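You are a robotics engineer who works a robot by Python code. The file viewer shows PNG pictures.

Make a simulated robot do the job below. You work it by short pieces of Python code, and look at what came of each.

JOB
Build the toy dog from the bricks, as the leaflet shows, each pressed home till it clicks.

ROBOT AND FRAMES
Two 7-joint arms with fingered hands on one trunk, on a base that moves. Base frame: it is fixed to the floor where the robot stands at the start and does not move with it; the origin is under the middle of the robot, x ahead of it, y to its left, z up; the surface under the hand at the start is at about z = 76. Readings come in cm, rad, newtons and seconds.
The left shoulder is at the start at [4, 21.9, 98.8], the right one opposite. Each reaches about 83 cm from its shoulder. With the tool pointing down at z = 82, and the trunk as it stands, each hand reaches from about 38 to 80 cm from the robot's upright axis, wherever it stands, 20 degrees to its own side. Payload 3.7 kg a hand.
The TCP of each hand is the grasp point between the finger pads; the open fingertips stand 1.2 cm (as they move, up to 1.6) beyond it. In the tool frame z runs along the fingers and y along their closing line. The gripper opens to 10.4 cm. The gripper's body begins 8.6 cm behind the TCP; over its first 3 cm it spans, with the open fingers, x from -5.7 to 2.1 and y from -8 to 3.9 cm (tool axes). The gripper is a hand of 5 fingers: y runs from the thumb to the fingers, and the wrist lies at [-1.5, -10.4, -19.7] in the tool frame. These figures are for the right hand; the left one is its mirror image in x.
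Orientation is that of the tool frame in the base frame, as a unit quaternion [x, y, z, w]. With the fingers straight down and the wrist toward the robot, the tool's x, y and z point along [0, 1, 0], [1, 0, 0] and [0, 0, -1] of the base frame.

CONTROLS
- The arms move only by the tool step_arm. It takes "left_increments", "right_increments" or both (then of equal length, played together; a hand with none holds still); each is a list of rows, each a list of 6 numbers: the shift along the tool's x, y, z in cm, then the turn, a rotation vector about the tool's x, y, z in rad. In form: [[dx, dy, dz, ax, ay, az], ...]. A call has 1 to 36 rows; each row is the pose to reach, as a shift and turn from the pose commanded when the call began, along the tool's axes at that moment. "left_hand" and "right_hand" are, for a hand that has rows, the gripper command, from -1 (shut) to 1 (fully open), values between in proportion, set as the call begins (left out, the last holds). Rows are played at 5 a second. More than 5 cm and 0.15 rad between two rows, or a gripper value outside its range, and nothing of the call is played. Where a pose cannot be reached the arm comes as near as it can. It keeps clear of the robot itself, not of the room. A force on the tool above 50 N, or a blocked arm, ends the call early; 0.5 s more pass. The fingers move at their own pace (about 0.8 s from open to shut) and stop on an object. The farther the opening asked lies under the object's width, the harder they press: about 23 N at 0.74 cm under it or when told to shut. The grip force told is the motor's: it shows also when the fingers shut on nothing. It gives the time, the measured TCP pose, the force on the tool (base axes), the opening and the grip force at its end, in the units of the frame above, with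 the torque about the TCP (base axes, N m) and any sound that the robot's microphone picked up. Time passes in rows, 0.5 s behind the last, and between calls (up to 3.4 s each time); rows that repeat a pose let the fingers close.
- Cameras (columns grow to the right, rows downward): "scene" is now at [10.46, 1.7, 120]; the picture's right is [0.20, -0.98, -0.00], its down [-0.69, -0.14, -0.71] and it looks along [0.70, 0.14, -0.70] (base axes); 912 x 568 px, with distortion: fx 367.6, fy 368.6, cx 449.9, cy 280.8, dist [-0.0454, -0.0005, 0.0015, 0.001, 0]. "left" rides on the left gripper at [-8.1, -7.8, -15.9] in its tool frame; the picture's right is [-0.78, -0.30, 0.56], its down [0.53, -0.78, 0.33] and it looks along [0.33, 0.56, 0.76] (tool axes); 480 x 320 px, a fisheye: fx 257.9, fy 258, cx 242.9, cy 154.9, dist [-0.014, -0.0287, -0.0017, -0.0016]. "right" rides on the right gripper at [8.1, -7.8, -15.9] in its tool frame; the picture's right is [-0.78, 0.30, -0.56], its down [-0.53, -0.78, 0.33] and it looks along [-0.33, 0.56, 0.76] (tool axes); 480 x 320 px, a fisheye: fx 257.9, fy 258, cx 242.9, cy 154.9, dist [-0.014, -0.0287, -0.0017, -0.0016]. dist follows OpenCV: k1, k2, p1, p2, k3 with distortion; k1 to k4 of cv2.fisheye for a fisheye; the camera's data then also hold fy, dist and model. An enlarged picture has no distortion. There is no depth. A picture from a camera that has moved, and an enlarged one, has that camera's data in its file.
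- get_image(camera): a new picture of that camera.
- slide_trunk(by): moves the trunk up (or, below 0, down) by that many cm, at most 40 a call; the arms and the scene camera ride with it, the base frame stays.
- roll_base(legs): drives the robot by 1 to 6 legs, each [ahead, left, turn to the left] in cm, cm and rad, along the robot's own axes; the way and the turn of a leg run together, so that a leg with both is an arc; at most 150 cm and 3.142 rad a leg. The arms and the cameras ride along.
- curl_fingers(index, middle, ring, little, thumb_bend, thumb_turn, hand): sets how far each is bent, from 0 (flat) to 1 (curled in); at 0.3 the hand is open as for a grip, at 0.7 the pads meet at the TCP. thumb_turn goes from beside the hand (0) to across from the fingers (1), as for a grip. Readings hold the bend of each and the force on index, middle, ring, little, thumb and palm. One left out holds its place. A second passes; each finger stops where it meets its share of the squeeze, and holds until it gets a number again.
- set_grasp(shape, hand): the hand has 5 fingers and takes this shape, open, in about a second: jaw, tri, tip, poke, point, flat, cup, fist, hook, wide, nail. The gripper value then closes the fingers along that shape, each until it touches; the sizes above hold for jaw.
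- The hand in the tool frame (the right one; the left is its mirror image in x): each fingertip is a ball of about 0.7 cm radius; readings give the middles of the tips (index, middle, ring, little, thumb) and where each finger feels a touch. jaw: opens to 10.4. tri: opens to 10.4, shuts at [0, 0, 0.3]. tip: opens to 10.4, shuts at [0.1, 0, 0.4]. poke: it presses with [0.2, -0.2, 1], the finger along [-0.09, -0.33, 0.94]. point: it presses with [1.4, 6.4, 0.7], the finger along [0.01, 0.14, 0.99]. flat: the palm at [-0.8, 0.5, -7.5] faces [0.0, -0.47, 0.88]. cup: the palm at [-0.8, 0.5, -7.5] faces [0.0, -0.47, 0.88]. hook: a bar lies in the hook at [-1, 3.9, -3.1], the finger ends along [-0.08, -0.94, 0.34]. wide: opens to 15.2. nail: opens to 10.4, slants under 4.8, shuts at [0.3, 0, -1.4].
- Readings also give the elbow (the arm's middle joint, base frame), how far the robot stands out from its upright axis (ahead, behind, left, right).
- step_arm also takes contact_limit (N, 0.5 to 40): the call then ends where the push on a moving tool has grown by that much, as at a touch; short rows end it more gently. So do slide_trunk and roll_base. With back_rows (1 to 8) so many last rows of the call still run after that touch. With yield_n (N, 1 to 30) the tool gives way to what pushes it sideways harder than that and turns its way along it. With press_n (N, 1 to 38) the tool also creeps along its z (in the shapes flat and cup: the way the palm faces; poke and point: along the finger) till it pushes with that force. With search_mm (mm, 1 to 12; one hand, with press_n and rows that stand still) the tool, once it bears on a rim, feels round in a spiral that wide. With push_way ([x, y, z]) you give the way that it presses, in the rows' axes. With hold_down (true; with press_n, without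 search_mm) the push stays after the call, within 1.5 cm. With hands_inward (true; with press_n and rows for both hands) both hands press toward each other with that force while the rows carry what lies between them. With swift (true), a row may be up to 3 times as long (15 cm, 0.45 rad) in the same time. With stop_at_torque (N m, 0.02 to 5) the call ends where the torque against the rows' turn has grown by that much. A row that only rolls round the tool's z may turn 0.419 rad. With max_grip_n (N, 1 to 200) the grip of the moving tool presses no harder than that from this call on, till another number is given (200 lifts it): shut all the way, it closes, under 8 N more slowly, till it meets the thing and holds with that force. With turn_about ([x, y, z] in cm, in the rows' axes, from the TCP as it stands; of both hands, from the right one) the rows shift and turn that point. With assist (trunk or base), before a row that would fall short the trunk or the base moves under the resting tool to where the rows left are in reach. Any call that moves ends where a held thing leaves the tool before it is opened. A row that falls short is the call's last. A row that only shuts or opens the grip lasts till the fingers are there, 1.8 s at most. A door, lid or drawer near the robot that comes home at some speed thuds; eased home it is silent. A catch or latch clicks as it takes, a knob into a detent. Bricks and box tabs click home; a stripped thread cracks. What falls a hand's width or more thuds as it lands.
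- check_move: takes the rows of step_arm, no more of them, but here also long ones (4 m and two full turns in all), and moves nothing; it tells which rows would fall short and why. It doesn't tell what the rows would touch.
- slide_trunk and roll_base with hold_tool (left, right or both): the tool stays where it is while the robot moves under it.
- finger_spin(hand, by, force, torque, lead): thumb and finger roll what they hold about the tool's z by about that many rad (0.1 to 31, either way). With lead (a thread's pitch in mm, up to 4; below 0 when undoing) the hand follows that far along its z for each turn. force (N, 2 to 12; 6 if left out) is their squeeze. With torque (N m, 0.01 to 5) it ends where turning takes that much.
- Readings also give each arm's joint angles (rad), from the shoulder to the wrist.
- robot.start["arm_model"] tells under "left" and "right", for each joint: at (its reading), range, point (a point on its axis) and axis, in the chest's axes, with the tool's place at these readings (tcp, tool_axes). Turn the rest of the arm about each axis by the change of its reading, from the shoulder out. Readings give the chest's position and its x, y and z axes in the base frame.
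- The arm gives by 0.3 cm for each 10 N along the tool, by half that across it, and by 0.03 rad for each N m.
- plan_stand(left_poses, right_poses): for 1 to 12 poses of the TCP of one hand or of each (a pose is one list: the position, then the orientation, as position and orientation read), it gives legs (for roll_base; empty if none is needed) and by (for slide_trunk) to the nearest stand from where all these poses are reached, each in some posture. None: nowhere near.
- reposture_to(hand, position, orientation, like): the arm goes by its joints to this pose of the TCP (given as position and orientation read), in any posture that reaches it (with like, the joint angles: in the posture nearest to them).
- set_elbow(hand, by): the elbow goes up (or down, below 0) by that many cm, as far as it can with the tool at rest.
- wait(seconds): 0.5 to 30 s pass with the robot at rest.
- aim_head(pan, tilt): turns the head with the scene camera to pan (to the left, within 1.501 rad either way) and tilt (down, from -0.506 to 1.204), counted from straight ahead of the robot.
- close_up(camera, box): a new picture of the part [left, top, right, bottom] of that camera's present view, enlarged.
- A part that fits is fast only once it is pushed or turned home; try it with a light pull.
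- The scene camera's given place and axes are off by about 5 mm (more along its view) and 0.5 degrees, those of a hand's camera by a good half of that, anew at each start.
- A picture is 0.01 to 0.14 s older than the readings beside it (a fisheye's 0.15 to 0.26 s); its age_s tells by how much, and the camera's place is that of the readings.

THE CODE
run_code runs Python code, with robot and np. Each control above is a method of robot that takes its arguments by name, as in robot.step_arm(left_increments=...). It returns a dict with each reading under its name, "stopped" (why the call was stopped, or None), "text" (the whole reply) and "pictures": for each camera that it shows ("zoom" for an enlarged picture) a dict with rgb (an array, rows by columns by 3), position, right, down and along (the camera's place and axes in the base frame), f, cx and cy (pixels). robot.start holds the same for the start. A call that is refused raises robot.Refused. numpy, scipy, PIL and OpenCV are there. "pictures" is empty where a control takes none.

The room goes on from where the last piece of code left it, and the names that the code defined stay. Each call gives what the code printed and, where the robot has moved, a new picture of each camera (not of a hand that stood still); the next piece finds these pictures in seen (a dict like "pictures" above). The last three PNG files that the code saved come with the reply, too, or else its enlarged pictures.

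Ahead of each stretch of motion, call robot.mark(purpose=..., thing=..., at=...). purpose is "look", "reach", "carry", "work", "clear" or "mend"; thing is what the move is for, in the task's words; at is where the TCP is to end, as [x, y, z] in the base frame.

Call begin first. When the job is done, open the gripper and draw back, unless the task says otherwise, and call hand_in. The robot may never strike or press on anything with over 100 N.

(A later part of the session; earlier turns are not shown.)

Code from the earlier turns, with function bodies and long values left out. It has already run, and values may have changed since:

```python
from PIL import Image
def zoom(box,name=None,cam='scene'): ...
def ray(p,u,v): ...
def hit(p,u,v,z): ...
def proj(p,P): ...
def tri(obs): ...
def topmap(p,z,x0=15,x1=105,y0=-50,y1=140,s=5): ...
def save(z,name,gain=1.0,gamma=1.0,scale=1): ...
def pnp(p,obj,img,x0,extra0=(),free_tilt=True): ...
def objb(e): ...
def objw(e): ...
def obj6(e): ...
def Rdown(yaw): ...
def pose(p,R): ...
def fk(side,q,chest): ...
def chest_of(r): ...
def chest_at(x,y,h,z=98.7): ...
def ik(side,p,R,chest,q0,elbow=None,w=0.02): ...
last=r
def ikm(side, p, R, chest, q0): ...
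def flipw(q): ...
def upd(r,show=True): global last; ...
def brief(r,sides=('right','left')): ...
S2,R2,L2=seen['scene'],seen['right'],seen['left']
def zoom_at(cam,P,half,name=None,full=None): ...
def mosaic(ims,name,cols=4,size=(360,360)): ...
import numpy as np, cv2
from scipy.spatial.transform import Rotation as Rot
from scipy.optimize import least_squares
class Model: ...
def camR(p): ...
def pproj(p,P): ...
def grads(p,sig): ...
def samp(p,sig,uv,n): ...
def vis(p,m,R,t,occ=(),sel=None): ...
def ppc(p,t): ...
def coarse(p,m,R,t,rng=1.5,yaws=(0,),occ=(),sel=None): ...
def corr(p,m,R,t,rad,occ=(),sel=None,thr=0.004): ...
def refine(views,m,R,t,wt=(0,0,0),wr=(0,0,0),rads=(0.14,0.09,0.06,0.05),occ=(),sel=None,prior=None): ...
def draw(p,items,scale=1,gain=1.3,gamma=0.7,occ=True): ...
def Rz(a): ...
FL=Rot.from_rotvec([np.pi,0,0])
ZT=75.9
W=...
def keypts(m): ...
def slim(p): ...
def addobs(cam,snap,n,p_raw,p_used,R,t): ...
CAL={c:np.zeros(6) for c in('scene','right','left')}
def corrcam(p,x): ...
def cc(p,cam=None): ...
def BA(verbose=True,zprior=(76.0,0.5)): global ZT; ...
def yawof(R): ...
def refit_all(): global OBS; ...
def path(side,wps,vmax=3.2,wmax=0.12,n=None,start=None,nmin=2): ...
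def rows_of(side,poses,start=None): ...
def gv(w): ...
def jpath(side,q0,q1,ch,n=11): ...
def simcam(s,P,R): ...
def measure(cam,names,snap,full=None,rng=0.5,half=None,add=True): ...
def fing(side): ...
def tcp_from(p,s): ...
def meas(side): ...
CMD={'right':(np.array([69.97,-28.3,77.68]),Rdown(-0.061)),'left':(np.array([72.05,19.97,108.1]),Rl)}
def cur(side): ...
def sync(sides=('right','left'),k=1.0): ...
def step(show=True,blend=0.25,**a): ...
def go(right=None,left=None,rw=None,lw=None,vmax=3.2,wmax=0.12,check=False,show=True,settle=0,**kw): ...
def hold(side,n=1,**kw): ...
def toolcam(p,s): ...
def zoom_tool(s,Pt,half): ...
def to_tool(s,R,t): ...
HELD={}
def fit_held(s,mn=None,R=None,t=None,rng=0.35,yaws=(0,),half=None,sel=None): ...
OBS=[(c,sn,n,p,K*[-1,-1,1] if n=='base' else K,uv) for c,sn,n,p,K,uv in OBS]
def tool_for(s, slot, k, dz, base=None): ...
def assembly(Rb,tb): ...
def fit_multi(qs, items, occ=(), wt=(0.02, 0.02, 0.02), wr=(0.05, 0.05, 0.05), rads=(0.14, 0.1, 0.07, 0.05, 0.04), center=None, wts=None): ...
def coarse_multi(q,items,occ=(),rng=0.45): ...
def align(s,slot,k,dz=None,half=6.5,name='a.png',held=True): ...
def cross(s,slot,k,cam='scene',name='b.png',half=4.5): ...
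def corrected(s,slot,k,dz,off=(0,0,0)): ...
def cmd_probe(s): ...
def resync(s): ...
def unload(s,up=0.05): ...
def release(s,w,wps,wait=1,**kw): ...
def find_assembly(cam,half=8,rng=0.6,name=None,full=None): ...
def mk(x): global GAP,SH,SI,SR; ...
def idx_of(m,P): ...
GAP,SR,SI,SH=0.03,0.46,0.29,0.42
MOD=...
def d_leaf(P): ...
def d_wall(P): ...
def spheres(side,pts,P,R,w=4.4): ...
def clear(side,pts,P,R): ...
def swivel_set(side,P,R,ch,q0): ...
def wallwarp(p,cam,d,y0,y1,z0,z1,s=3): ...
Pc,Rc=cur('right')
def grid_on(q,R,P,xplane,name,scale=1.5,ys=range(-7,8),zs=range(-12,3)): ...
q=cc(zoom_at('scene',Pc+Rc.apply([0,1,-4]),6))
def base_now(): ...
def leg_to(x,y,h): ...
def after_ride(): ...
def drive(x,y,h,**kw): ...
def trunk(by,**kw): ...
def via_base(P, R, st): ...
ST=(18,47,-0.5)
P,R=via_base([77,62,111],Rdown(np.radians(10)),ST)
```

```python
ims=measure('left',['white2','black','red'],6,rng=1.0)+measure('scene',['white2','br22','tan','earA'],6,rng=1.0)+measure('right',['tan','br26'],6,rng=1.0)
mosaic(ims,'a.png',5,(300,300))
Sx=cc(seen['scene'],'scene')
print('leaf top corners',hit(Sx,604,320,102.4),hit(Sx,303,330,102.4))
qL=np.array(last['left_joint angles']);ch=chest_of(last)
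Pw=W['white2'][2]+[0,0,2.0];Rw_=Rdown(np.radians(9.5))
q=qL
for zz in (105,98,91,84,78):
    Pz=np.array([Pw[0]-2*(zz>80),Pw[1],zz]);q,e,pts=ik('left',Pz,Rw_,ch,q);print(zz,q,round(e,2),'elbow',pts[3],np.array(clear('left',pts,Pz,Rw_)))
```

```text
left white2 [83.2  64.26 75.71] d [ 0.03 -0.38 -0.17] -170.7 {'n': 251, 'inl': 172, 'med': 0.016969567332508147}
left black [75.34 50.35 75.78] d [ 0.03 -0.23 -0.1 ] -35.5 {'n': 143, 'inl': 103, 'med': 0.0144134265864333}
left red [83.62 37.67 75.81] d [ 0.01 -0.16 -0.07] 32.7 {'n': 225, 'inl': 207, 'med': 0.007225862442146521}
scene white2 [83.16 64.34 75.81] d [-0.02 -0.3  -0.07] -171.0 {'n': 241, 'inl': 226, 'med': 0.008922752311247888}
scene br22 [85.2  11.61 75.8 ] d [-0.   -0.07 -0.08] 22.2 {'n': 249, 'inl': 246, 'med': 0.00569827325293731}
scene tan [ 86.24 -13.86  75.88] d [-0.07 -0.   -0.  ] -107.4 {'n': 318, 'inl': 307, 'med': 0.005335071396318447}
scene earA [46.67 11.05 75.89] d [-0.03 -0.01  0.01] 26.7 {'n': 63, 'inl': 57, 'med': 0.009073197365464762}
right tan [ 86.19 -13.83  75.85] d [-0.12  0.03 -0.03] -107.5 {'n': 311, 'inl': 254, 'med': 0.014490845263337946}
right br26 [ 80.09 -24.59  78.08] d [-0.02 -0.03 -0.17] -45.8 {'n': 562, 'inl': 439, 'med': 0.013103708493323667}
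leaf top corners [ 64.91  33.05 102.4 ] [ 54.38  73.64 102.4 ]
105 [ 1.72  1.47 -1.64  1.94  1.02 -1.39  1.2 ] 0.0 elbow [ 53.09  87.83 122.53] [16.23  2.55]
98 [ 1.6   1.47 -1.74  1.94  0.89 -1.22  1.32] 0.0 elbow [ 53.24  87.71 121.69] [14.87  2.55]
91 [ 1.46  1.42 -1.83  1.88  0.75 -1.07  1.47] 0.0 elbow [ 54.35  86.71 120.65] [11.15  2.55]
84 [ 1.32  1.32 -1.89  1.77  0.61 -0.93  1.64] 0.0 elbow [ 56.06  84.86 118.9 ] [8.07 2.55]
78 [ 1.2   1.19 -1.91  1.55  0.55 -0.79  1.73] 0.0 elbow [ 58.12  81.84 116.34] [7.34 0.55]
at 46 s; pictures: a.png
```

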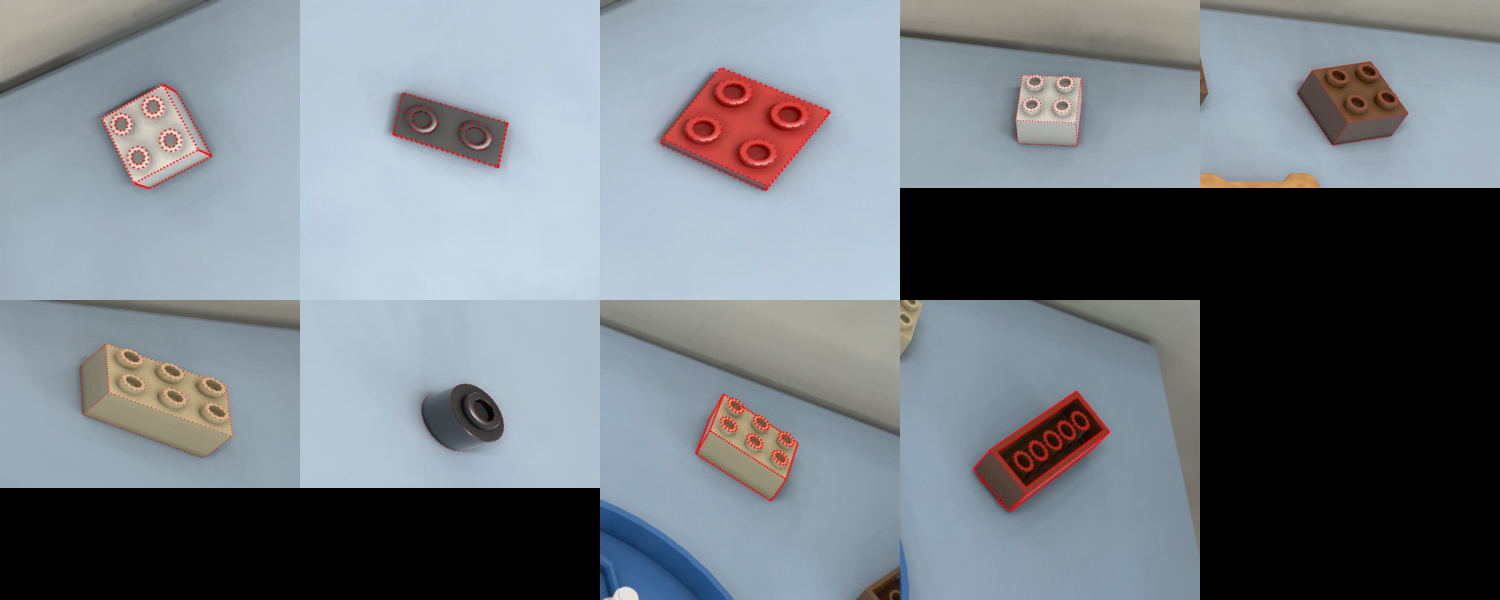

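```python
W['base0']=('base',Rz(np.radians(93.1)),np.array([52.35,-28.61,ZT]));OBS=[(c,sn,'base0' if n=='base' else n,p,K,uv) for c,sn,n,p,K,uv in OBS]
import inspect
def BA(verbose=True,zprior=(76.0,0.5)):
    global ZT
    names=sorted({o[2] for o in OBS});snaps=sorted({(o[0],o[1]) for o in OBS});cams=list(CAL)
    x0=np.r_[np.concatenate([CAL[c] for c in cams]),ZT,np.zeros(3*len(names)),np.zeros(6*len(snaps))]
    info={n:(W[n][1].apply([0,0,1])[2]>0,yawof(W[n][1])) for n in names}
    def getpose(x,n):
        i=19+3*names.index(n);mn,R,t=W[n];up,yw=info[n];yaw=yw+x[i+2]
        return (Rz(yaw) if up else Rz(yaw)*FL),np.array([t[0]+x[i],t[1]+x[i+1],x[18]+(0 if up else MOD[mn].h+SH)])
    def res(x,det=False):
        e=[];P={n:getpose(x,n) for n in names};d=[]
        for cam,sn,n,p,K,uv in OBS:
            j=19+3*len(names)+6*snaps.index((cam,sn));i=6*cams.index(cam)
            q=corrcam(p,x[i:i+6]+x[j:j+6]);R,t=P[n]
            if W[n][0]=='ear':
                c=np.array([[0,0,1.92]]);r=(pproj(q,c+t)-uv[1::2].mean(0))/ppc(q,t)/0.03
            else: r=(pproj(q,R.apply(K)+t)-uv)/ppc(q,t)/0.06
            e.append(r.ravel());d.append((cam,sn,n,np.round(r.mean(0)*0.06,2)))
        if det: return d,P
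        pr=[x[0:6]/[.5,.5,.8,.009,.009,.009],x[6:12]/[.3,.3,.4,.005,.005,.005],x[12:18]/[.3,.3,.4,.005,.005,.005],[(x[18]-zprior[0])/zprior[1]],x[19:19+3*len(names)]*1e-2,
            (x[19+3*len(names):].reshape(-1,6)/[.1,.1,.1,.002,.002,.002]).ravel()]
        return np.concatenate(e+pr)
    s=least_squares(res,x0,loss='soft_l1',f_scale=2.0,x_scale='jac',max_nfev=8);x=s.x
    for i,c in enumerate(cams): CAL[c]=x[6*i:6*i+6]
    ZT=x[18];d,P=res(x,True)
    for n in names: W[n]=(W[n][0],)+P[n]
    sd=np.sqrt(np.diag(np.linalg.inv(s.jac.T@s.jac)))
    if verbose:
        for i,c in enumerate(cams): print(c,np.round(CAL[c][:3],2),np.round(CAL[c][3:]*1000,1),'sd',np.round(sd[6*i:6*i+3],2),np.round(sd[6*i+3:6*i+6]*1000,1))
        print('ZT',round(ZT,2),round(sd[18],2),'worst',sorted(d,key=lambda a:-np.abs(a[3]).max())[:2])
BA();print(W['white2'][2],np.degrees(yawof(W['white2'][1])))
yw=yawof(W['white2'][1])+np.pi
Rg=Rdown(yw)*Rot.from_rotvec([-np.radians(3),0,0]);print(Rg.apply([0,0,1]))
Pg=W['white2'][2]+[0,0,2.0]
r=go(left=[(Pg+[-2.5,-0.4,16],Rg),(Pg+[-1.8,-0.3,6],Rg)],settle=1,vmax=2.6)
print(last['left_elbow'],clear('left',fk('left',last['left_joint angles'],chest_of(last))[2],*cur('left')))
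mosaic(measure('left',['white2','black'],7),'a.png',2,(480,480))
```

```text
scene [ 0.2  -0.86  0.45] [-1.   1.1  8.9] sd [0.13 0.18 0.19] [1.4 1.7 1.7]
right [ 0.11  0.22 -0.26] [-3.9  3.6 -3.4] sd [0.17 0.16 0.18] [1.8 1.9 1.8]
left [0.11 0.38 0.25] [-1.   0.6  4.9] sd [0.16 0.18 0.18] [2.1 1.8 2. ]
ZT 75.88 0.19 worst [('scene', 2, 'base0', array([-0.01, -0.  ])), ('scene', 2, 'white', array([-0.01, -0.01]))]
[83.15 64.38 75.88] -170.80427792544208
[ 0.05  0.01 -1.  ]
stopped: None | t 49.9 | base [18.74, 46.31, -0.524] | chest z 121.83
  > left joints allow a turn about the tool's z of: [0.698, -2.269]
  left [81.47 63.91 83.86] [0.649, 0.761, 0.02, 0.02] F [0.4, -0.2, -0.3] w 4.54 g 0.0 q [ 1.31  1.31 -1.89  1.79  0.51 -0.95  1.72]
[56.32, 84.67, 118.65] (np.float64(7.280847434913661), np.float64(2.573725058681157))
left white2 [83.07 64.28 75.85] d [-0.08 -0.1  -0.03] -170.9 {'n': 247, 'inl': 222, 'med': 0.010970771536694398}
left black [75.3  50.48 75.86] d [-0.01 -0.03 -0.02] -36.0 {'n': 117, 'inl': 70, 'med': 0.020346710664928706}
at 50 s; pictures: scene, left, a.png
```

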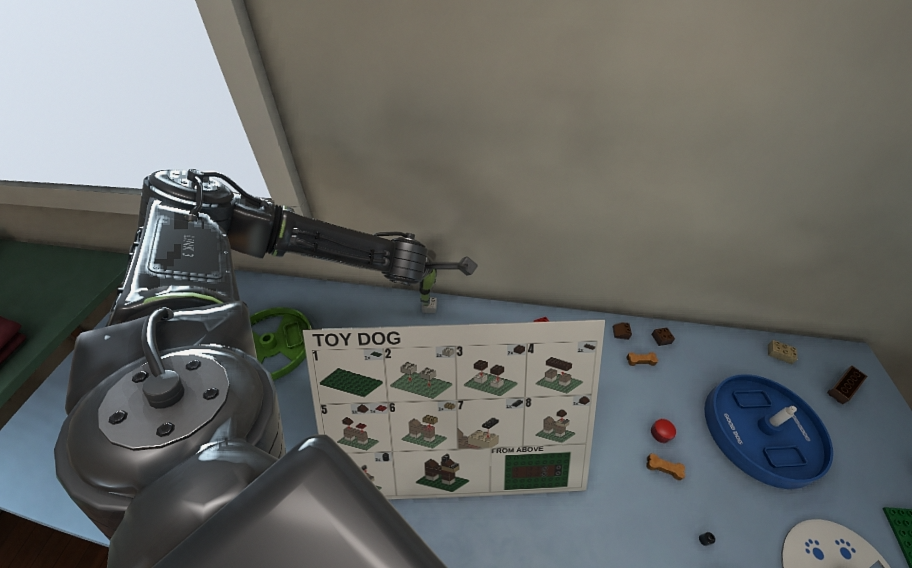

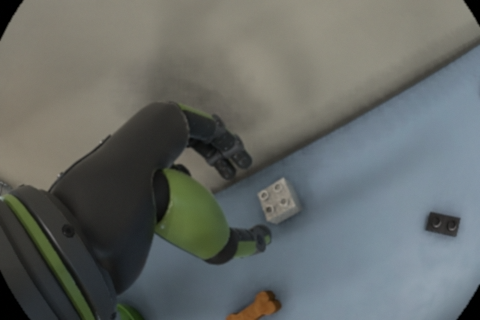

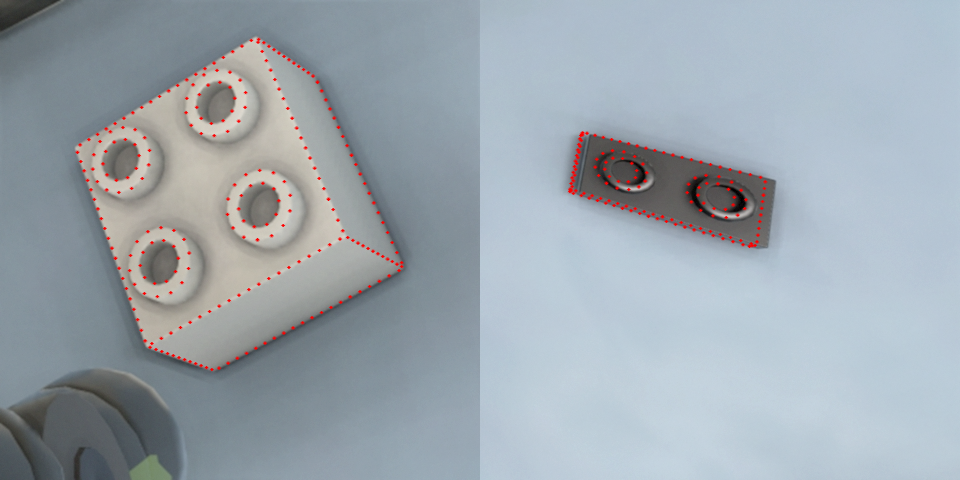

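```python
OBS=[o for o in OBS if not(o[2]=='black' and o[1] in(7,))]
BA(zprior=(76.05,0.03))
W['base']=('base',W['base'][1],W['base'][2]+W['base0'][2]-[52.35,-28.61,75.88]);print(W['base'][2])
def see(s,n,rng=0.5,yaws=(0,),name=None):
    # a lying brick as the hand camera sees it, in the frame of the commanded tool pose
    mn=W[n][0];m=MOD[mn];R,t=to_tool(s,*W[n][1:]);q=toolcam(zoom_tool(s,t+R.apply([0,0,m.h/2]),np.hypot(m.a,m.b)+1.2),s)
    R,t,sc=coarse(q,m,R,t,rng,yaws);R,t,inf=refine([q],m,R,t,wt=(.05,.05,.3),wr=(8,8,.05))
    Pc,Rc=cur(s);tw=Pc+Rc.apply(t);Rw=Rc*R;print('see',n,tw,'d',tw-W[n][2],round(np.degrees(yawof(Rw)),1),inf)
    if name: Image.fromarray(draw(q,[(m,R,t)])).save(name)
    return Rw,tw
Rw,tw=see('left','white2')
Rg=Rdown(yawof(Rw)+np.pi)*Rot.from_rotvec([-np.radians(2.5),0,0]);Pg=tw+[0,0,1.9]+Rg.apply([0,-0.05,0]);print(Pg)
r=go(left=[(Pg+[0,0,3],Rg),(Pg,Rg)],vmax=1.5,contact_limit=4,settle=1);fing('left')
HELD['left']=('b22',)+to_tool('left',Rw,tw);Image.fromarray(fit_held('left')).save('a.png')
```

```text
scene [ 0.21 -0.94  0.35] [-0.7  1.2  8.5] sd [0.13 0.14 0.12] [1.4 1.6 1.6]
right [ 0.15  0.2  -0.41] [-3.   5.1 -3.4] sd [0.14 0.16 0.11] [1.8 1.9 1.8]
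left [0.01 0.36 0.15] [-0.6  0.4  4. ] sd [0.13 0.17 0.12] [1.9 1.7 1.9]
ZT 76.08 0.03 worst [('scene', 0, 'earA', array([ 0.01, -0.03])), ('left', 2, 'earA', array([0.  , 0.02]))]
[ 52.18 -28.51  76.12]
see white2 [83.01 64.35 76.09] d [-0.08  0.04  0.01] -170.8 {'n': 249, 'inl': 243, 'med': 0.006568328636027784}
[82.96 64.34 77.99]
stopped: stopped in row 4 (left hand): the force on the tool changed by as much as was asked; the commanded pose now lies on the row's line, as far along as the tool got | t 52.0 | base [18.74, 46.31, -0.524] | chest z 121.83
  > left joints allow a turn about the tool's z of: [0.698, -2.443]
  > stopped in row 4 (left hand): the force on the tool changed by as much as was asked; the commanded pose now lies on the row's line, as far along as the tool got
  left [82.72 64.3  81.43] [0.647, 0.762, 0.016, 0.015] F [-4.6, 0.4, -0.8] w 4.58 g 0.0 q [ 1.25  1.25 -1.89  1.68  0.5  -0.88  1.74]
  tips [[-0.79, 2.95, 0.44], [0.82, 2.86, 0.34], [2.47, -0.72, -5.47], [3.56, -0.78, -6.06], [0.0, -3.06, 0.32]] forces [0.0, 4.0, 0.0, 0.1, 0.0, 0.0]
held b22 [-0.05  0.11  5.32] axis [-0.01  0.03 -1.  ] yaw -89.8 {'n': 238, 'inl': 227, 'med': 0.0060926375762448085}
at 52 s; pictures: scene, left, a.png
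```

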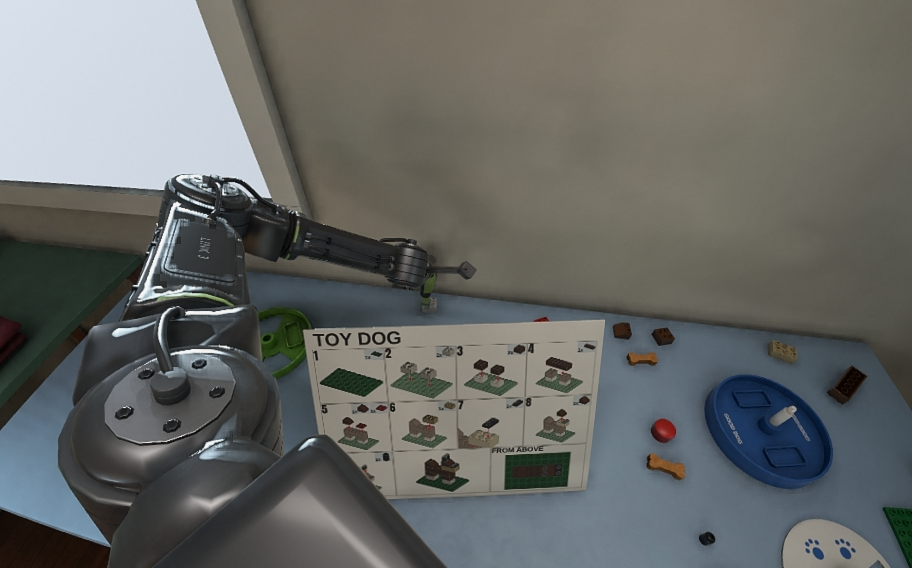

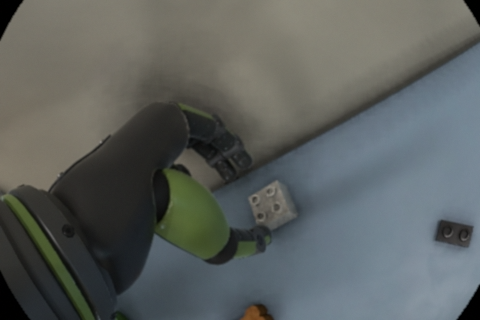

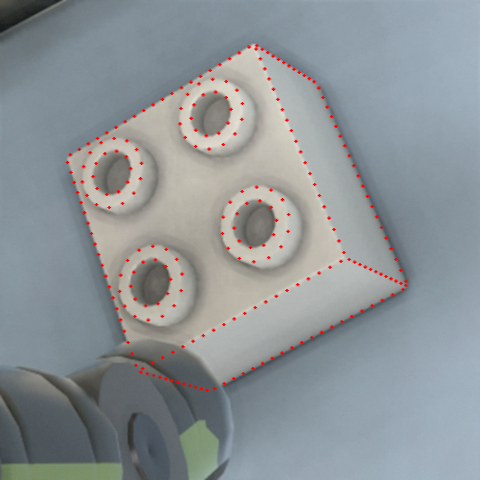

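```python
print(last.get('left_touch'));resync('left')
Pc,Rc=cur('left');print(Pc,Pc+Rc.apply([t for t in last['left_touch'] if t][0]))
Rg=Rdown(yawof(Rw)+np.pi)*Rot.from_rotvec([-np.radians(3.5),0,0]);yd=Rz(yawof(Rw)+np.pi).apply([1,0,0])
Pg=tw+[0,0,1.92]-0.85*yd;print(Pg)
go(left=[(np.array([Pg[0],Pg[1],Pc[2]-0.2]),Rg)],show=False)
r=go(left=[(Pg,Rg)],vmax=1.0,contact_limit=4,settle=1,lw=5.7);fing('left')
HELD['left']=('b22',)+to_tool('left',Rw,tw);Image.fromarray(fit_held('left')).save('a.png')
```

```text
[None, [0.69, 6.06, -3.35], None, None, None]
[83.04 64.31 81.43] [88.76 65.96 85.04]
[82.17 64.21 78.01]
stopped: None | t 54.7 | base [18.74, 46.31, -0.524] | chest z 121.83
  > left joints allow a turn about the tool's z of: [2.443, -2.443]
  left [82.05 64.36 77.98] [0.65, 0.759, 0.022, 0.02] F [-0.6, 0.1, -0.8] w 5.49 g 0.1 q [ 1.16  1.21 -1.89  1.63  0.39 -0.85  1.85]
  tips [[-0.89, 3.48, 0.37], [0.89, 3.5, 0.3], [2.47, -0.72, -5.47], [3.56, -0.78, -6.06], [-0.06, -3.66, 0.27]] forces [0.0, 0.0, 0.1, 0.0, 0.0, 0.0]
held b22 [-0.15  0.94  2.05] axis [-0.01  0.04 -1.  ] yaw -90.1 {'n': 244, 'inl': 238, 'med': 0.006782722925834241}
at 55 s; pictures: scene, left, a.png
```

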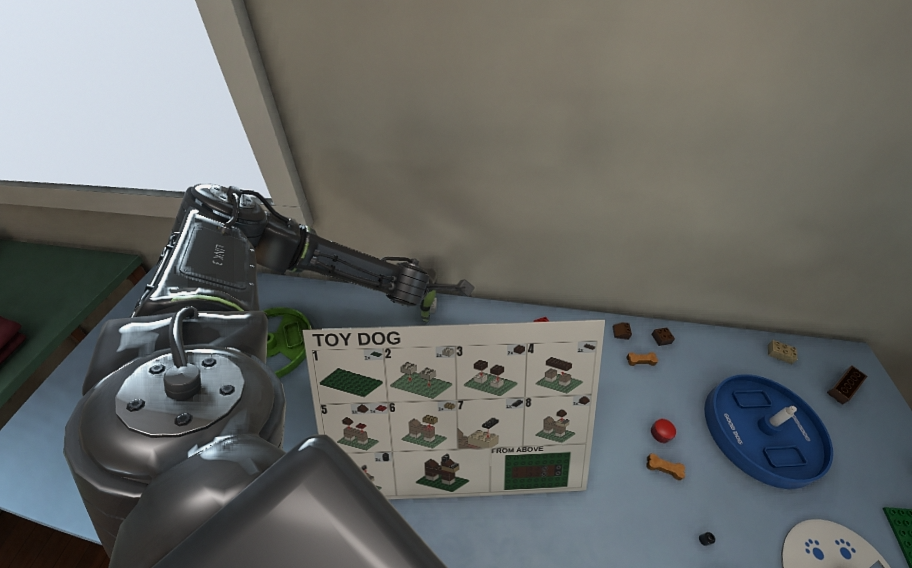

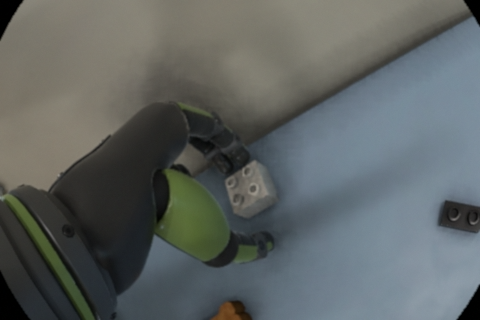

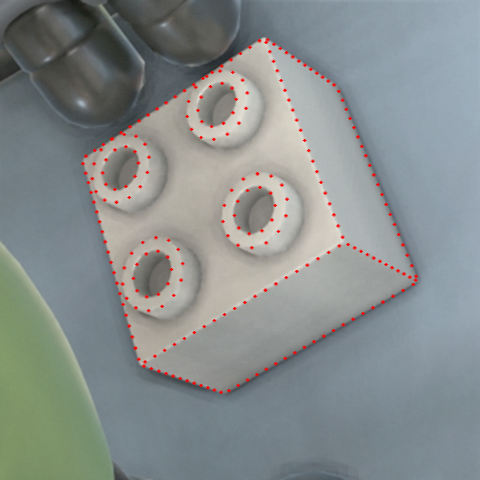

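```python
step(left_increments=[[-0.1,0.1,0.15,0,0,0]],show=False)
hold('left',1,left_hand=-1);fing('left');print(last.get('left_touch'))
mn,Rh,th=HELD['left'];HELD['left']=(mn,Rh,np.array([0,0,1.85]));Image.fromarray(fit_held('left',rng=0.6)).save('a.png')
```

```text
stopped: None | t 57.2 | base [18.74, 46.31, -0.524] | chest z 121.83
  > left joints allow a turn about the tool's z of: [2.269, -2.269]
  left [82.24 64.18 77.83] [0.65, 0.759, 0.022, 0.02] F [-1.0, 0.2, 0.6] w 2.55 g 22.7 q [ 1.16  1.2  -1.89  1.62  0.4  -0.84  1.85]
  tips [[-0.81, 2.02, 0.41], [0.91, 2.01, 0.32], [2.45, -0.7, -6.07], [3.61, -0.83, -6.7], [-0.12, -2.07, 0.25]] forces [10.9, 9.9, 0.0, 0.0, 20.7, 0.0]
[[-0.8, 1.51, 0.39], [1.02, 1.61, 0.29], None, None, [-0.15, -1.61, 0.31]]
held b22 [0.05 0.1  1.74] axis [-0.02  0.06 -1.  ] yaw -87.4 {'n': 220, 'inl': 206, 'med': 0.007253650365593213}
at 57 s; pictures: scene, left, a.png
```

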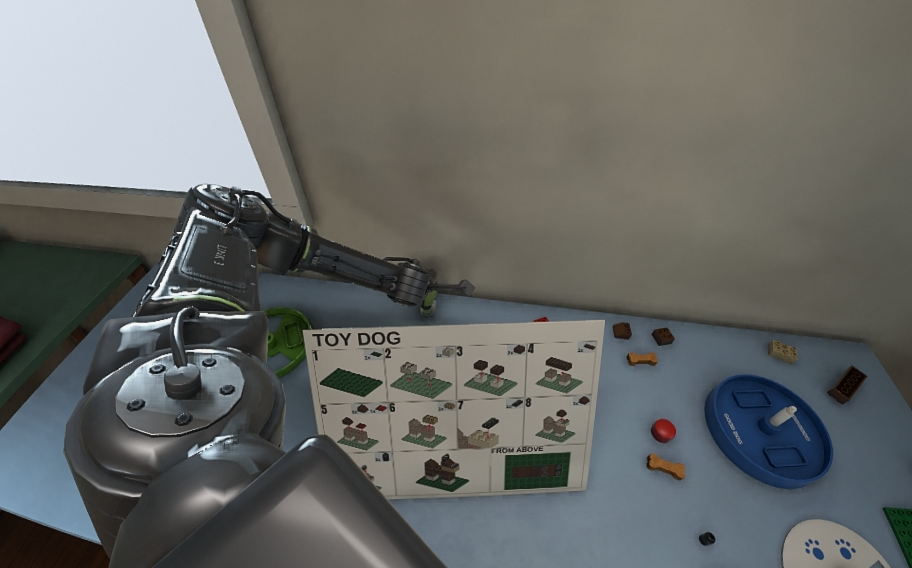

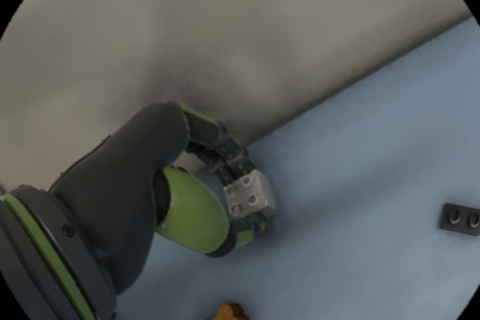

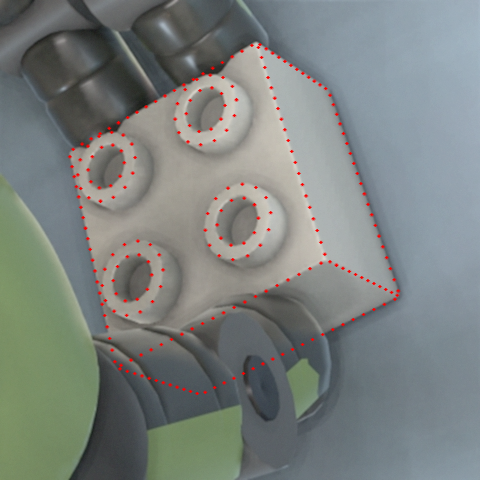

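```python
def d_wall(P): P=np.atleast_2d(P);return (91.95-0.054*P[:,1])-P[:,0]
qL=np.array([1.3,0.7,-1.2,1.6,0.9,-1.3,1.0]);qR=np.array([1.2,0.9,-1.16,1.66,-2.2,1.24,-2.2])
T=[('left','pF',[52,-26,78.5],3.7),('left','pR',[52.2,-32.5,81],3.7),('right','p',[52.2,-29,82],3.7),('right','22u',[40.3,-31.5,78],-44),('left','22u',[40.3,-31.5,78],-44),('left','br22',[84.6,11.5,78],22),('left','br26',[80.1,-24.6,78],44),('left','tan',[86.2,-13.9,78],-17),('left','slA',[84.5,20.5,78],3),('left','red',[83.6,37.8,77],33),('right','slB',[63.4,-32.6,78],-45)]
for st in[(12,-12,-.45,108),(14,-15,-.4,108),(14,-18,-.3,108),(12,-18,-.5,108),(14,-22,-.4,108),(14,-12,-.6,108)]:
    row=[]
    for s,n,p,yw in T:
        q,e,mg,pts=ikm(s,np.array(p),Rdown(np.radians(yw)),chest_at(*st),qL if s=='left' else qR);row.append(f'{s[0]}{n} '+(f'E{e:.1f}' if e>0.1 else f'{mg:.2f}'))
    print(st,' | '.join(row))
```

```text
(12, -12, -0.45, 108) lpF 0.48 | lpR 0.46 | rp 0.50 | r22u 0.23 | l22u 0.35 | lbr22 0.81 | lbr26 0.41 | ltan 1.01 | lslA 1.08 | lred 0.81 | rslB 0.45
(14, -15, -0.4, 108) lpF 0.42 | lpR 0.44 | rp 0.42 | r22u 0.17 | l22u 0.26 | lbr22 0.83 | lbr26 0.50 | ltan 1.01 | lslA 1.09 | lred 0.79 | rslB 0.47
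(14, -18, -0.3, 108) lpF 0.40 | lpR 0.44 | rp 0.36 | r22u 0.16 | l22u 0.21 | lbr22 0.90 | lbr26 0.45 | ltan 0.98 | lslA 1.03 | lred 0.46 | rslB 0.50
(12, -18, -0.5, 108) lpF 0.29 | lpR 0.48 | rp 0.50 | r22u 0.33 | l22u 0.12 | lbr22 0.97 | lbr26 0.50 | ltan 1.04 | lslA 1.08 | lred 0.48 | rslB 0.24
(14, -22, -0.4, 108) lpF 0.21 | lpR 0.39 | rp 0.49 | r22u 0.23 | l22u 0.03 | lbr22 0.92 | lbr26 0.50 | ltan 1.05 | lslA 1.01 | lred E0.2 | rslB 0.28
(14, -12, -0.6, 108) lpF 0.38 | lpR 0.48 | rp 0.50 | r22u 0.25 | l22u 0.24 | lbr22 0.92 | lbr26 0.50 | ltan 0.98 | lslA 0.94 | lred 0.92 | rslB 0.30
at 57 s; pictures: none, as the robot has not moved
```

```python
Sa=cc(S2,'scene');Sb=dict(Sa);Sb['position']=Sa['position']+[0,0,16]
print('top',tri([(Sa,897,3),(Sb,806,132)]),'bottom',tri([(Sa,699,291),(Sb,664,340)]),'stand',tri([(Sa,636,424),(Sb,606,452)]))
print(hit(Sa,790,347,70),hit(Sb,725,393,70))
print(last['right_elbow'],last['right_position'],last['stands out'])
```

```text
top (array([ 39.15, -70.19, 120.04]), [np.float64(0.25830041093679146), np.float64(0.25830041093678896)]) bottom (array([ 36.55, -64.45,  75.89]), [np.float64(0.24006640281587008), np.float64(0.2400664028158498)]) stand (array([ 26.37, -43.28,  63.44]), [np.float64(0.04046018203981783), np.float64(0.040460182039818646)])
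[ 21.26 -74.99  70.  ] [ 21.97 -70.74  70.  ]
[3.31, -5.48, 119.56] [40.72, -1.1, 106.2] [50.8, 30.1, 57.5, 59.5]
at 57 s; pictures: none, as the robot has not moved
```

```python
robot.mark(purpose='carry',thing='second white 2x2 brick',at=[52,-26.1,78.6])
Pc,Rc=cur('left')
r=go(left=[(Pc+[-1,0,4],Rc),(np.array([77,62,95]),Rc),(np.array([70,57,110]),Rdown(0.05))],vmax=3.0);fing('left');print(last['left_elbow'])
upd(robot.aim_head(pan=-0.75,tilt=0.6),False)
```

```text
stopped: None | t 60.5 | base [18.74, 46.31, -0.524] | chest z 121.81
  > left joints allow a turn about the tool's z of: [4.189, -1.745]
  left [ 69.93  56.98 109.97] [0.69, 0.724, 0.003, -0.001] F [0.6, 0.4, -0.3] w 2.42 g 23.3 q [ 1.79  1.39 -1.48  2.32  1.15 -1.7   1.42]
  tips [[-0.92, 1.94, 0.41], [0.91, 2.01, 0.32], [2.5, -0.49, -6.59], [3.68, -0.58, -7.09], [-0.12, -2.07, 0.25]] forces [11.1, 10.2, 0.0, 0.1, 21.5, 0.0]
[54.74, 85.98, 123.71]
at 63 s; pictures: scene, left
```

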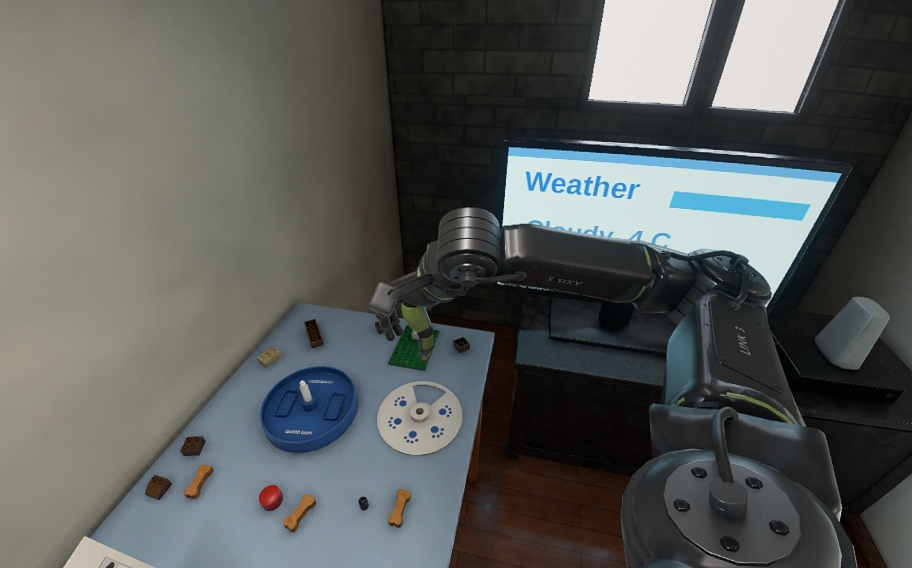

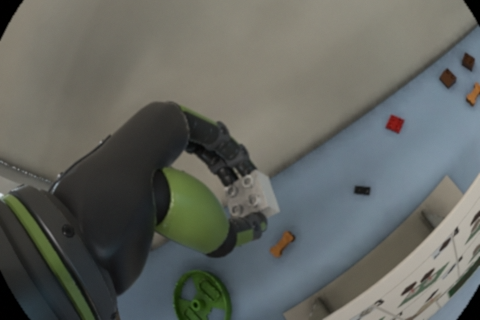

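```python
Sc=cc(seen['scene'],'scene')
X,e=tri([(Sa,897,3),(Sb,806,132),(Sc,503,139)]);print('TV top left',X,e,'top right',hit(Sc,851,165,X[2]))
X2,e=tri([(Sa,699,291),(Sb,664,340),(Sc,497,286)]);print('TV bottom left',X2,e)
X3,e=tri([(Sa,636,424),(Sb,606,452),(Sc,516,363)]);print('cabinet corner',X3,e)
print('cabinet front',hit(Sc,665,388,X3[2]),hit(Sc,905,428,X3[2]),'foot',hit(Sc,508,455,0),hit(Sc,620,474,0),hit(Sc,858,514,0))
print('table leg foot',hit(Sc,471,481,0),hit(Sa,522,480,0),hit(Sb,517,492,0))
print('wall',hit(Sc,845,530,0),hit(Sc,865,566,0))
```

```text
TV top left [ 39.13 -70.17 120.09] [np.float64(0.250732993871691), np.float64(0.27314350772578816), np.float64(0.0888953571122434)] top right [-48.1  -76.36 120.09]
TV bottom left [ 37.24 -67.44  72.77] [np.float64(0.5331479396601642), np.float64(0.24980244679530397), np.float64(0.33222730048752114)]
cabinet corner [ 26.4  -43.98  62.13] [np.float64(0.09377559837955773), np.float64(0.10534752202416606), np.float64(0.11594859756373473)]
cabinet front [-15.79 -45.95  62.13] [-77.94 -48.01  62.13] foot [ 24.52 -51.48   0.  ] [-19.97 -55.52   0.  ] [-108.41  -61.13    0.  ]
table leg foot [ 36.69 -36.69   0.  ] [ 35.93 -37.45   0.  ] [ 35.42 -37.85   0.  ]
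wall [-100.28  -53.49    0.  ] [-101.79  -41.5     0.  ]
at 63 s; pictures: none, as the robot has not moved
```

```python
def d_tv(P):
    P=np.atleast_2d(P);dy=P[:,1]-(-67.8+0.071*(P[:,0]-38));dx=np.maximum(0,P[:,0]-39.5);dz=np.maximum(0,P[:,2]-120.5)
    return np.sqrt(np.maximum(dy,0)**2+dx**2+dz**2)
for st in[(11,-7,-.5,108),(12,-7,-.6,108),(12,-7,-.75,108),(14,-7,-.7,108),(10,-6,-.85,108)]:
    row=[]
    for s,n,p,yw in T:
        q,e,mg,pts=ikm(s,np.array(p),Rdown(np.radians(yw)),chest_at(*st),qL if s=='left' else qR);row.append(f'{s[0]}{n} '+(f'E{e:.1f}' if e>0.1 else f'{mg:.2f}')+(f'(tv{d_tv(pts[3])[0]-7:.0f})' if s=='right' else ''))
    b=base_now();el=Rz(st[2]-b[2]).apply(np.array(last['right_elbow'])-[b[0],b[1],0])+[st[0],st[1],st[3]-121.8]
    print(st,' | '.join(row),'parked elbow',round(d_tv(el)[0]-7,1))
```

```text
(11, -7, -0.5, 108) lpF 0.50 | lpR 0.40 | rp 0.56(tv9) | r22u 0.26(tv11) | l22u 0.50 | lbr22 0.77 | lbr26 E1.3 | ltan 0.89 | lslA 1.09 | lred 0.97 | rslB 0.46(tv18) parked elbow 4.9
(12, -7, -0.6, 108) lpF 0.47 | lpR 0.48 | rp 0.61(tv10) | r22u 0.29(tv11) | l22u 0.43 | lbr22 0.82 | lbr26 0.46 | ltan 0.99 | lslA 1.06 | lred 0.98 | rslB 0.35(tv20) parked elbow 6.8
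(12, -7, -0.75, 108) lpF 0.42 | lpR 0.47 | rp 0.61(tv12) | r22u 0.40(tv12) | l22u 0.32 | lbr22 0.92 | lbr26 0.50 | ltan 0.98 | lslA 0.82 | lred 0.77 | rslB 0.13(tv23) parked elbow 10.8
(14, -7, -0.7, 108) lpF 0.42 | lpR 0.48 | rp 0.59(tv11) | r22u 0.29(tv11) | l22u 0.35 | lbr22 0.87 | lbr26 0.50 | ltan 0.95 | lslA 0.85 | lred 0.78 | rslB 0.27(tv20) parked elbow 9.2
(10, -6, -0.85, 108) lpF 0.41 | lpR 0.45 | rp 0.45(tv16) | r22u 0.50(tv14) | l22u 0.30 | lbr22 0.94 | lbr26 0.50 | ltan 1.01 | lslA 0.74 | lred 0.72 | rslB E1.4(tv27) parked elbow 15.1
at 63 s; pictures: none, as the robot has not moved
```

```python
b=base_now();Pc,Rc=cur('right')
go(right=[(Rz(b[2]).apply([41,-22,0])+[b[0],b[1],Pc[2]],Rc)]);print(last['right_elbow'],last['stands out'])
drive(12,-7,-0.62);print('elbow',last['right_elbow'],d_tv(last['right_elbow'])-7)
trunk(-12)
upd(robot.aim_head(pan=0.12,tilt=0.9),False)
```

```text
stopped: None | t 64.5 | base [18.74, 46.31, -0.524] | chest z 121.81
  > right joints allow a turn about the tool's z of: [5.411, -0.698]
  right [ 43.27   6.73 106.07] [0.859, 0.512, -0.002, -0.005] F [0.0, -0.1, -0.4] w 5.24 g 0.0 q [ 1.25  1.1  -1.03  2.35 -2.08  1.58 -2.04]
[10.37, -6.33, 117.93] [48.1, 30.2, 59.5, 56.3]
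stopped: None | t 68.1 | base [11.16, -6.05, -0.619] | chest z 121.79
  right [ 32.27 -48.1  106.04] [0.882, 0.471, -0.001, -0.006] F [-0.4, 0.1, 0.0] w 5.24 g 0.1 q [ 1.25  1.1  -1.03  2.35 -2.08  1.57 -2.04]
  left [ 63.67  -0.69 109.91] [0.722, 0.692, 0.003, -0.002] F [-0.2, -0.6, 0.2] w 2.43 g 23.0 q [ 1.79  1.39 -1.48  2.32  1.15 -1.7   1.42]
elbow [-1.64, -57.78, 117.77] [5.83]
stopped: None | t 70.2 | base [11.16, -6.05, -0.619] | chest z 109.72
  right [ 32.32 -48.08  94.05] [0.882, 0.471, 0.0, -0.005] F [-0.2, 0.4, -1.0] w 5.24 g 0.1 q [ 1.26  1.1  -1.04  2.35 -2.08  1.58 -2.04]
  left [63.62 -0.55 97.92] [0.722, 0.692, 0.002, -0.001] F [-0.2, -0.6, -0.6] w 2.43 g 22.9 q [ 1.8   1.39 -1.49  2.32  1.16 -1.7   1.42]
at 72 s; pictures: scene, right, left
```

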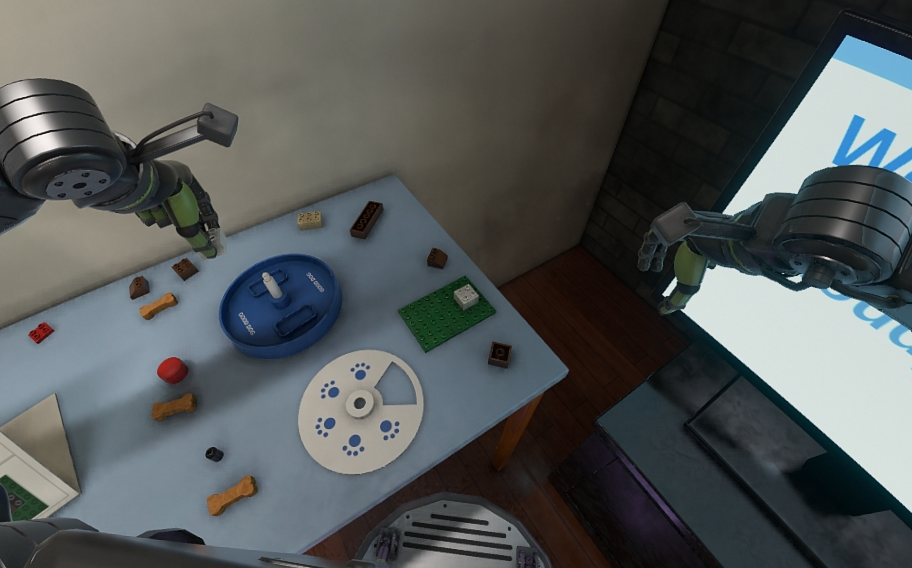

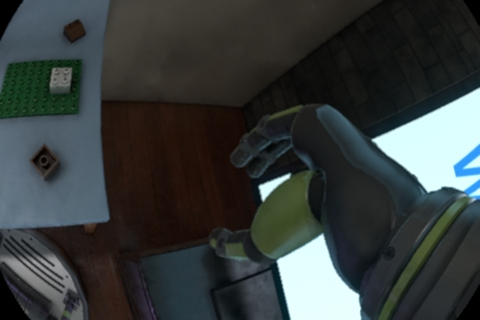

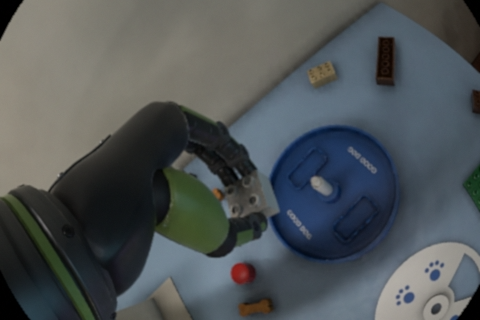

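```python
Rb,tb,_=find_assembly('scene');W['base']=('base',Rb,tb)
find_assembly('right')
def tyaw(R): a=R.apply([0,1,0]);return float(np.arctan2(a[1],a[0]))
def best_k(s,slot,yw,ks=(0,1,2,3)):
    return min(ks,key=lambda k:abs((tyaw(tool_for(s,slot,k,1)[1])-yw+np.pi)%(2*np.pi)-np.pi))
fit_held('left');k=best_k('left','wF',0.06)
P,R=tool_for('left','wF',k,1.0);print(k,P,np.degrees(tyaw(R)))
wp=[(np.array([56,-18,91]),R),(P+[0,0.3,3],R),(P,R)]
go(left=wp,check=True)
```

```text
scene base [ 52.08 -28.48  76.17] 93.75 {'n': 1822, 'inl': 1761, 'med': 0.0058}
right base [ 52.03 -28.8   76.31] 93.88 {'n': 1648, 'inl': 363, 'med': 0.0718}
held b22 [0.03 0.09 1.78] axis [-0.    0.04 -1.  ] yaw -87.5 {'n': 220, 'inl': 205, 'med': 0.0053316169400256614}
1 [ 51.74 -26.12  79.54] 6.308949735352223
13 rows; ['every row is in reach']
at 72 s; pictures: scene, 227_zoom.png, 229_zoom.png, 230_zoom.png
```

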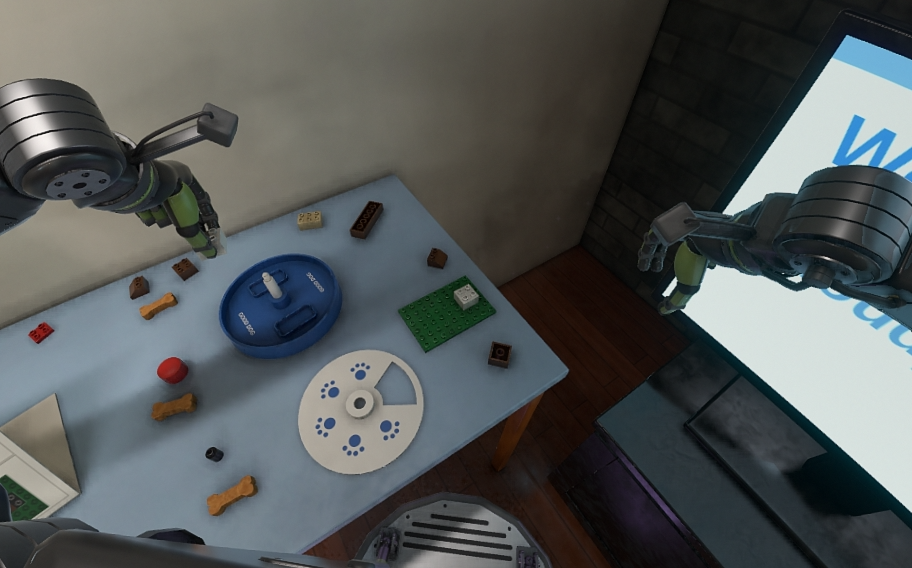

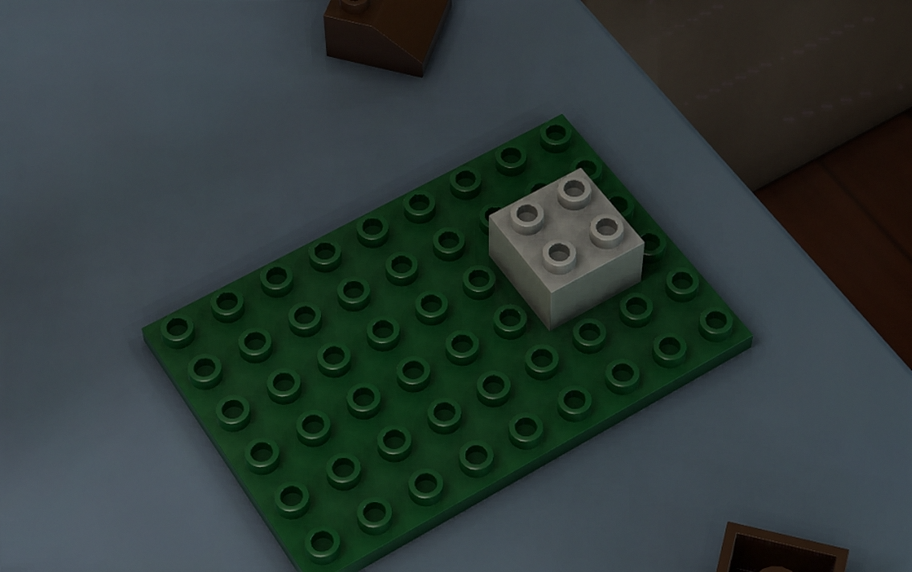

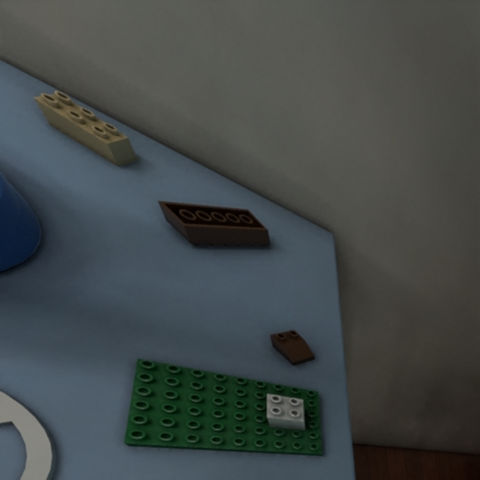

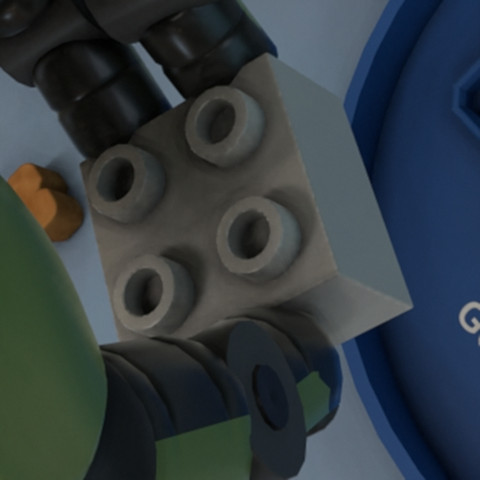

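```python
r=go(left=wp,vmax=2.8,settle=3);print(last['left_elbow'])
e,er=align('left','wF',k)
```

```text
stopped: None | t 76.1 | base [11.16, -6.05, -0.619] | chest z 109.92
  > left joints allow a turn about the tool's z of: [1.745, -0.873]
  left [ 51.72 -25.9   79.65] [0.669, 0.743, 0.015, 0.017] F [-0.1, 0.9, -0.4] w 2.46 g 23.3 q [ 1.62  0.25 -2.    1.91  1.02 -1.69  2.46]
[56.06, -3.69, 110.66]
held b22 [0.05 0.05 1.72] axis [-0.01  0.04 -1.  ] yaw -88.3 {'n': 216, 'inl': 186, 'med': 0.008490828194132249}
assembly {'n': 1081, 'inl': 809, 'med': 0.0124} base in world [ 52.29 -28.47  76.11] axis [-0.01  0.01  1.  ] 93.98
brick minus slot (dog frame) [0.07 0.25 1.16] rot deg [ 0.02 -0.88  0.53]
at 76 s; pictures: scene, left, a.png
```

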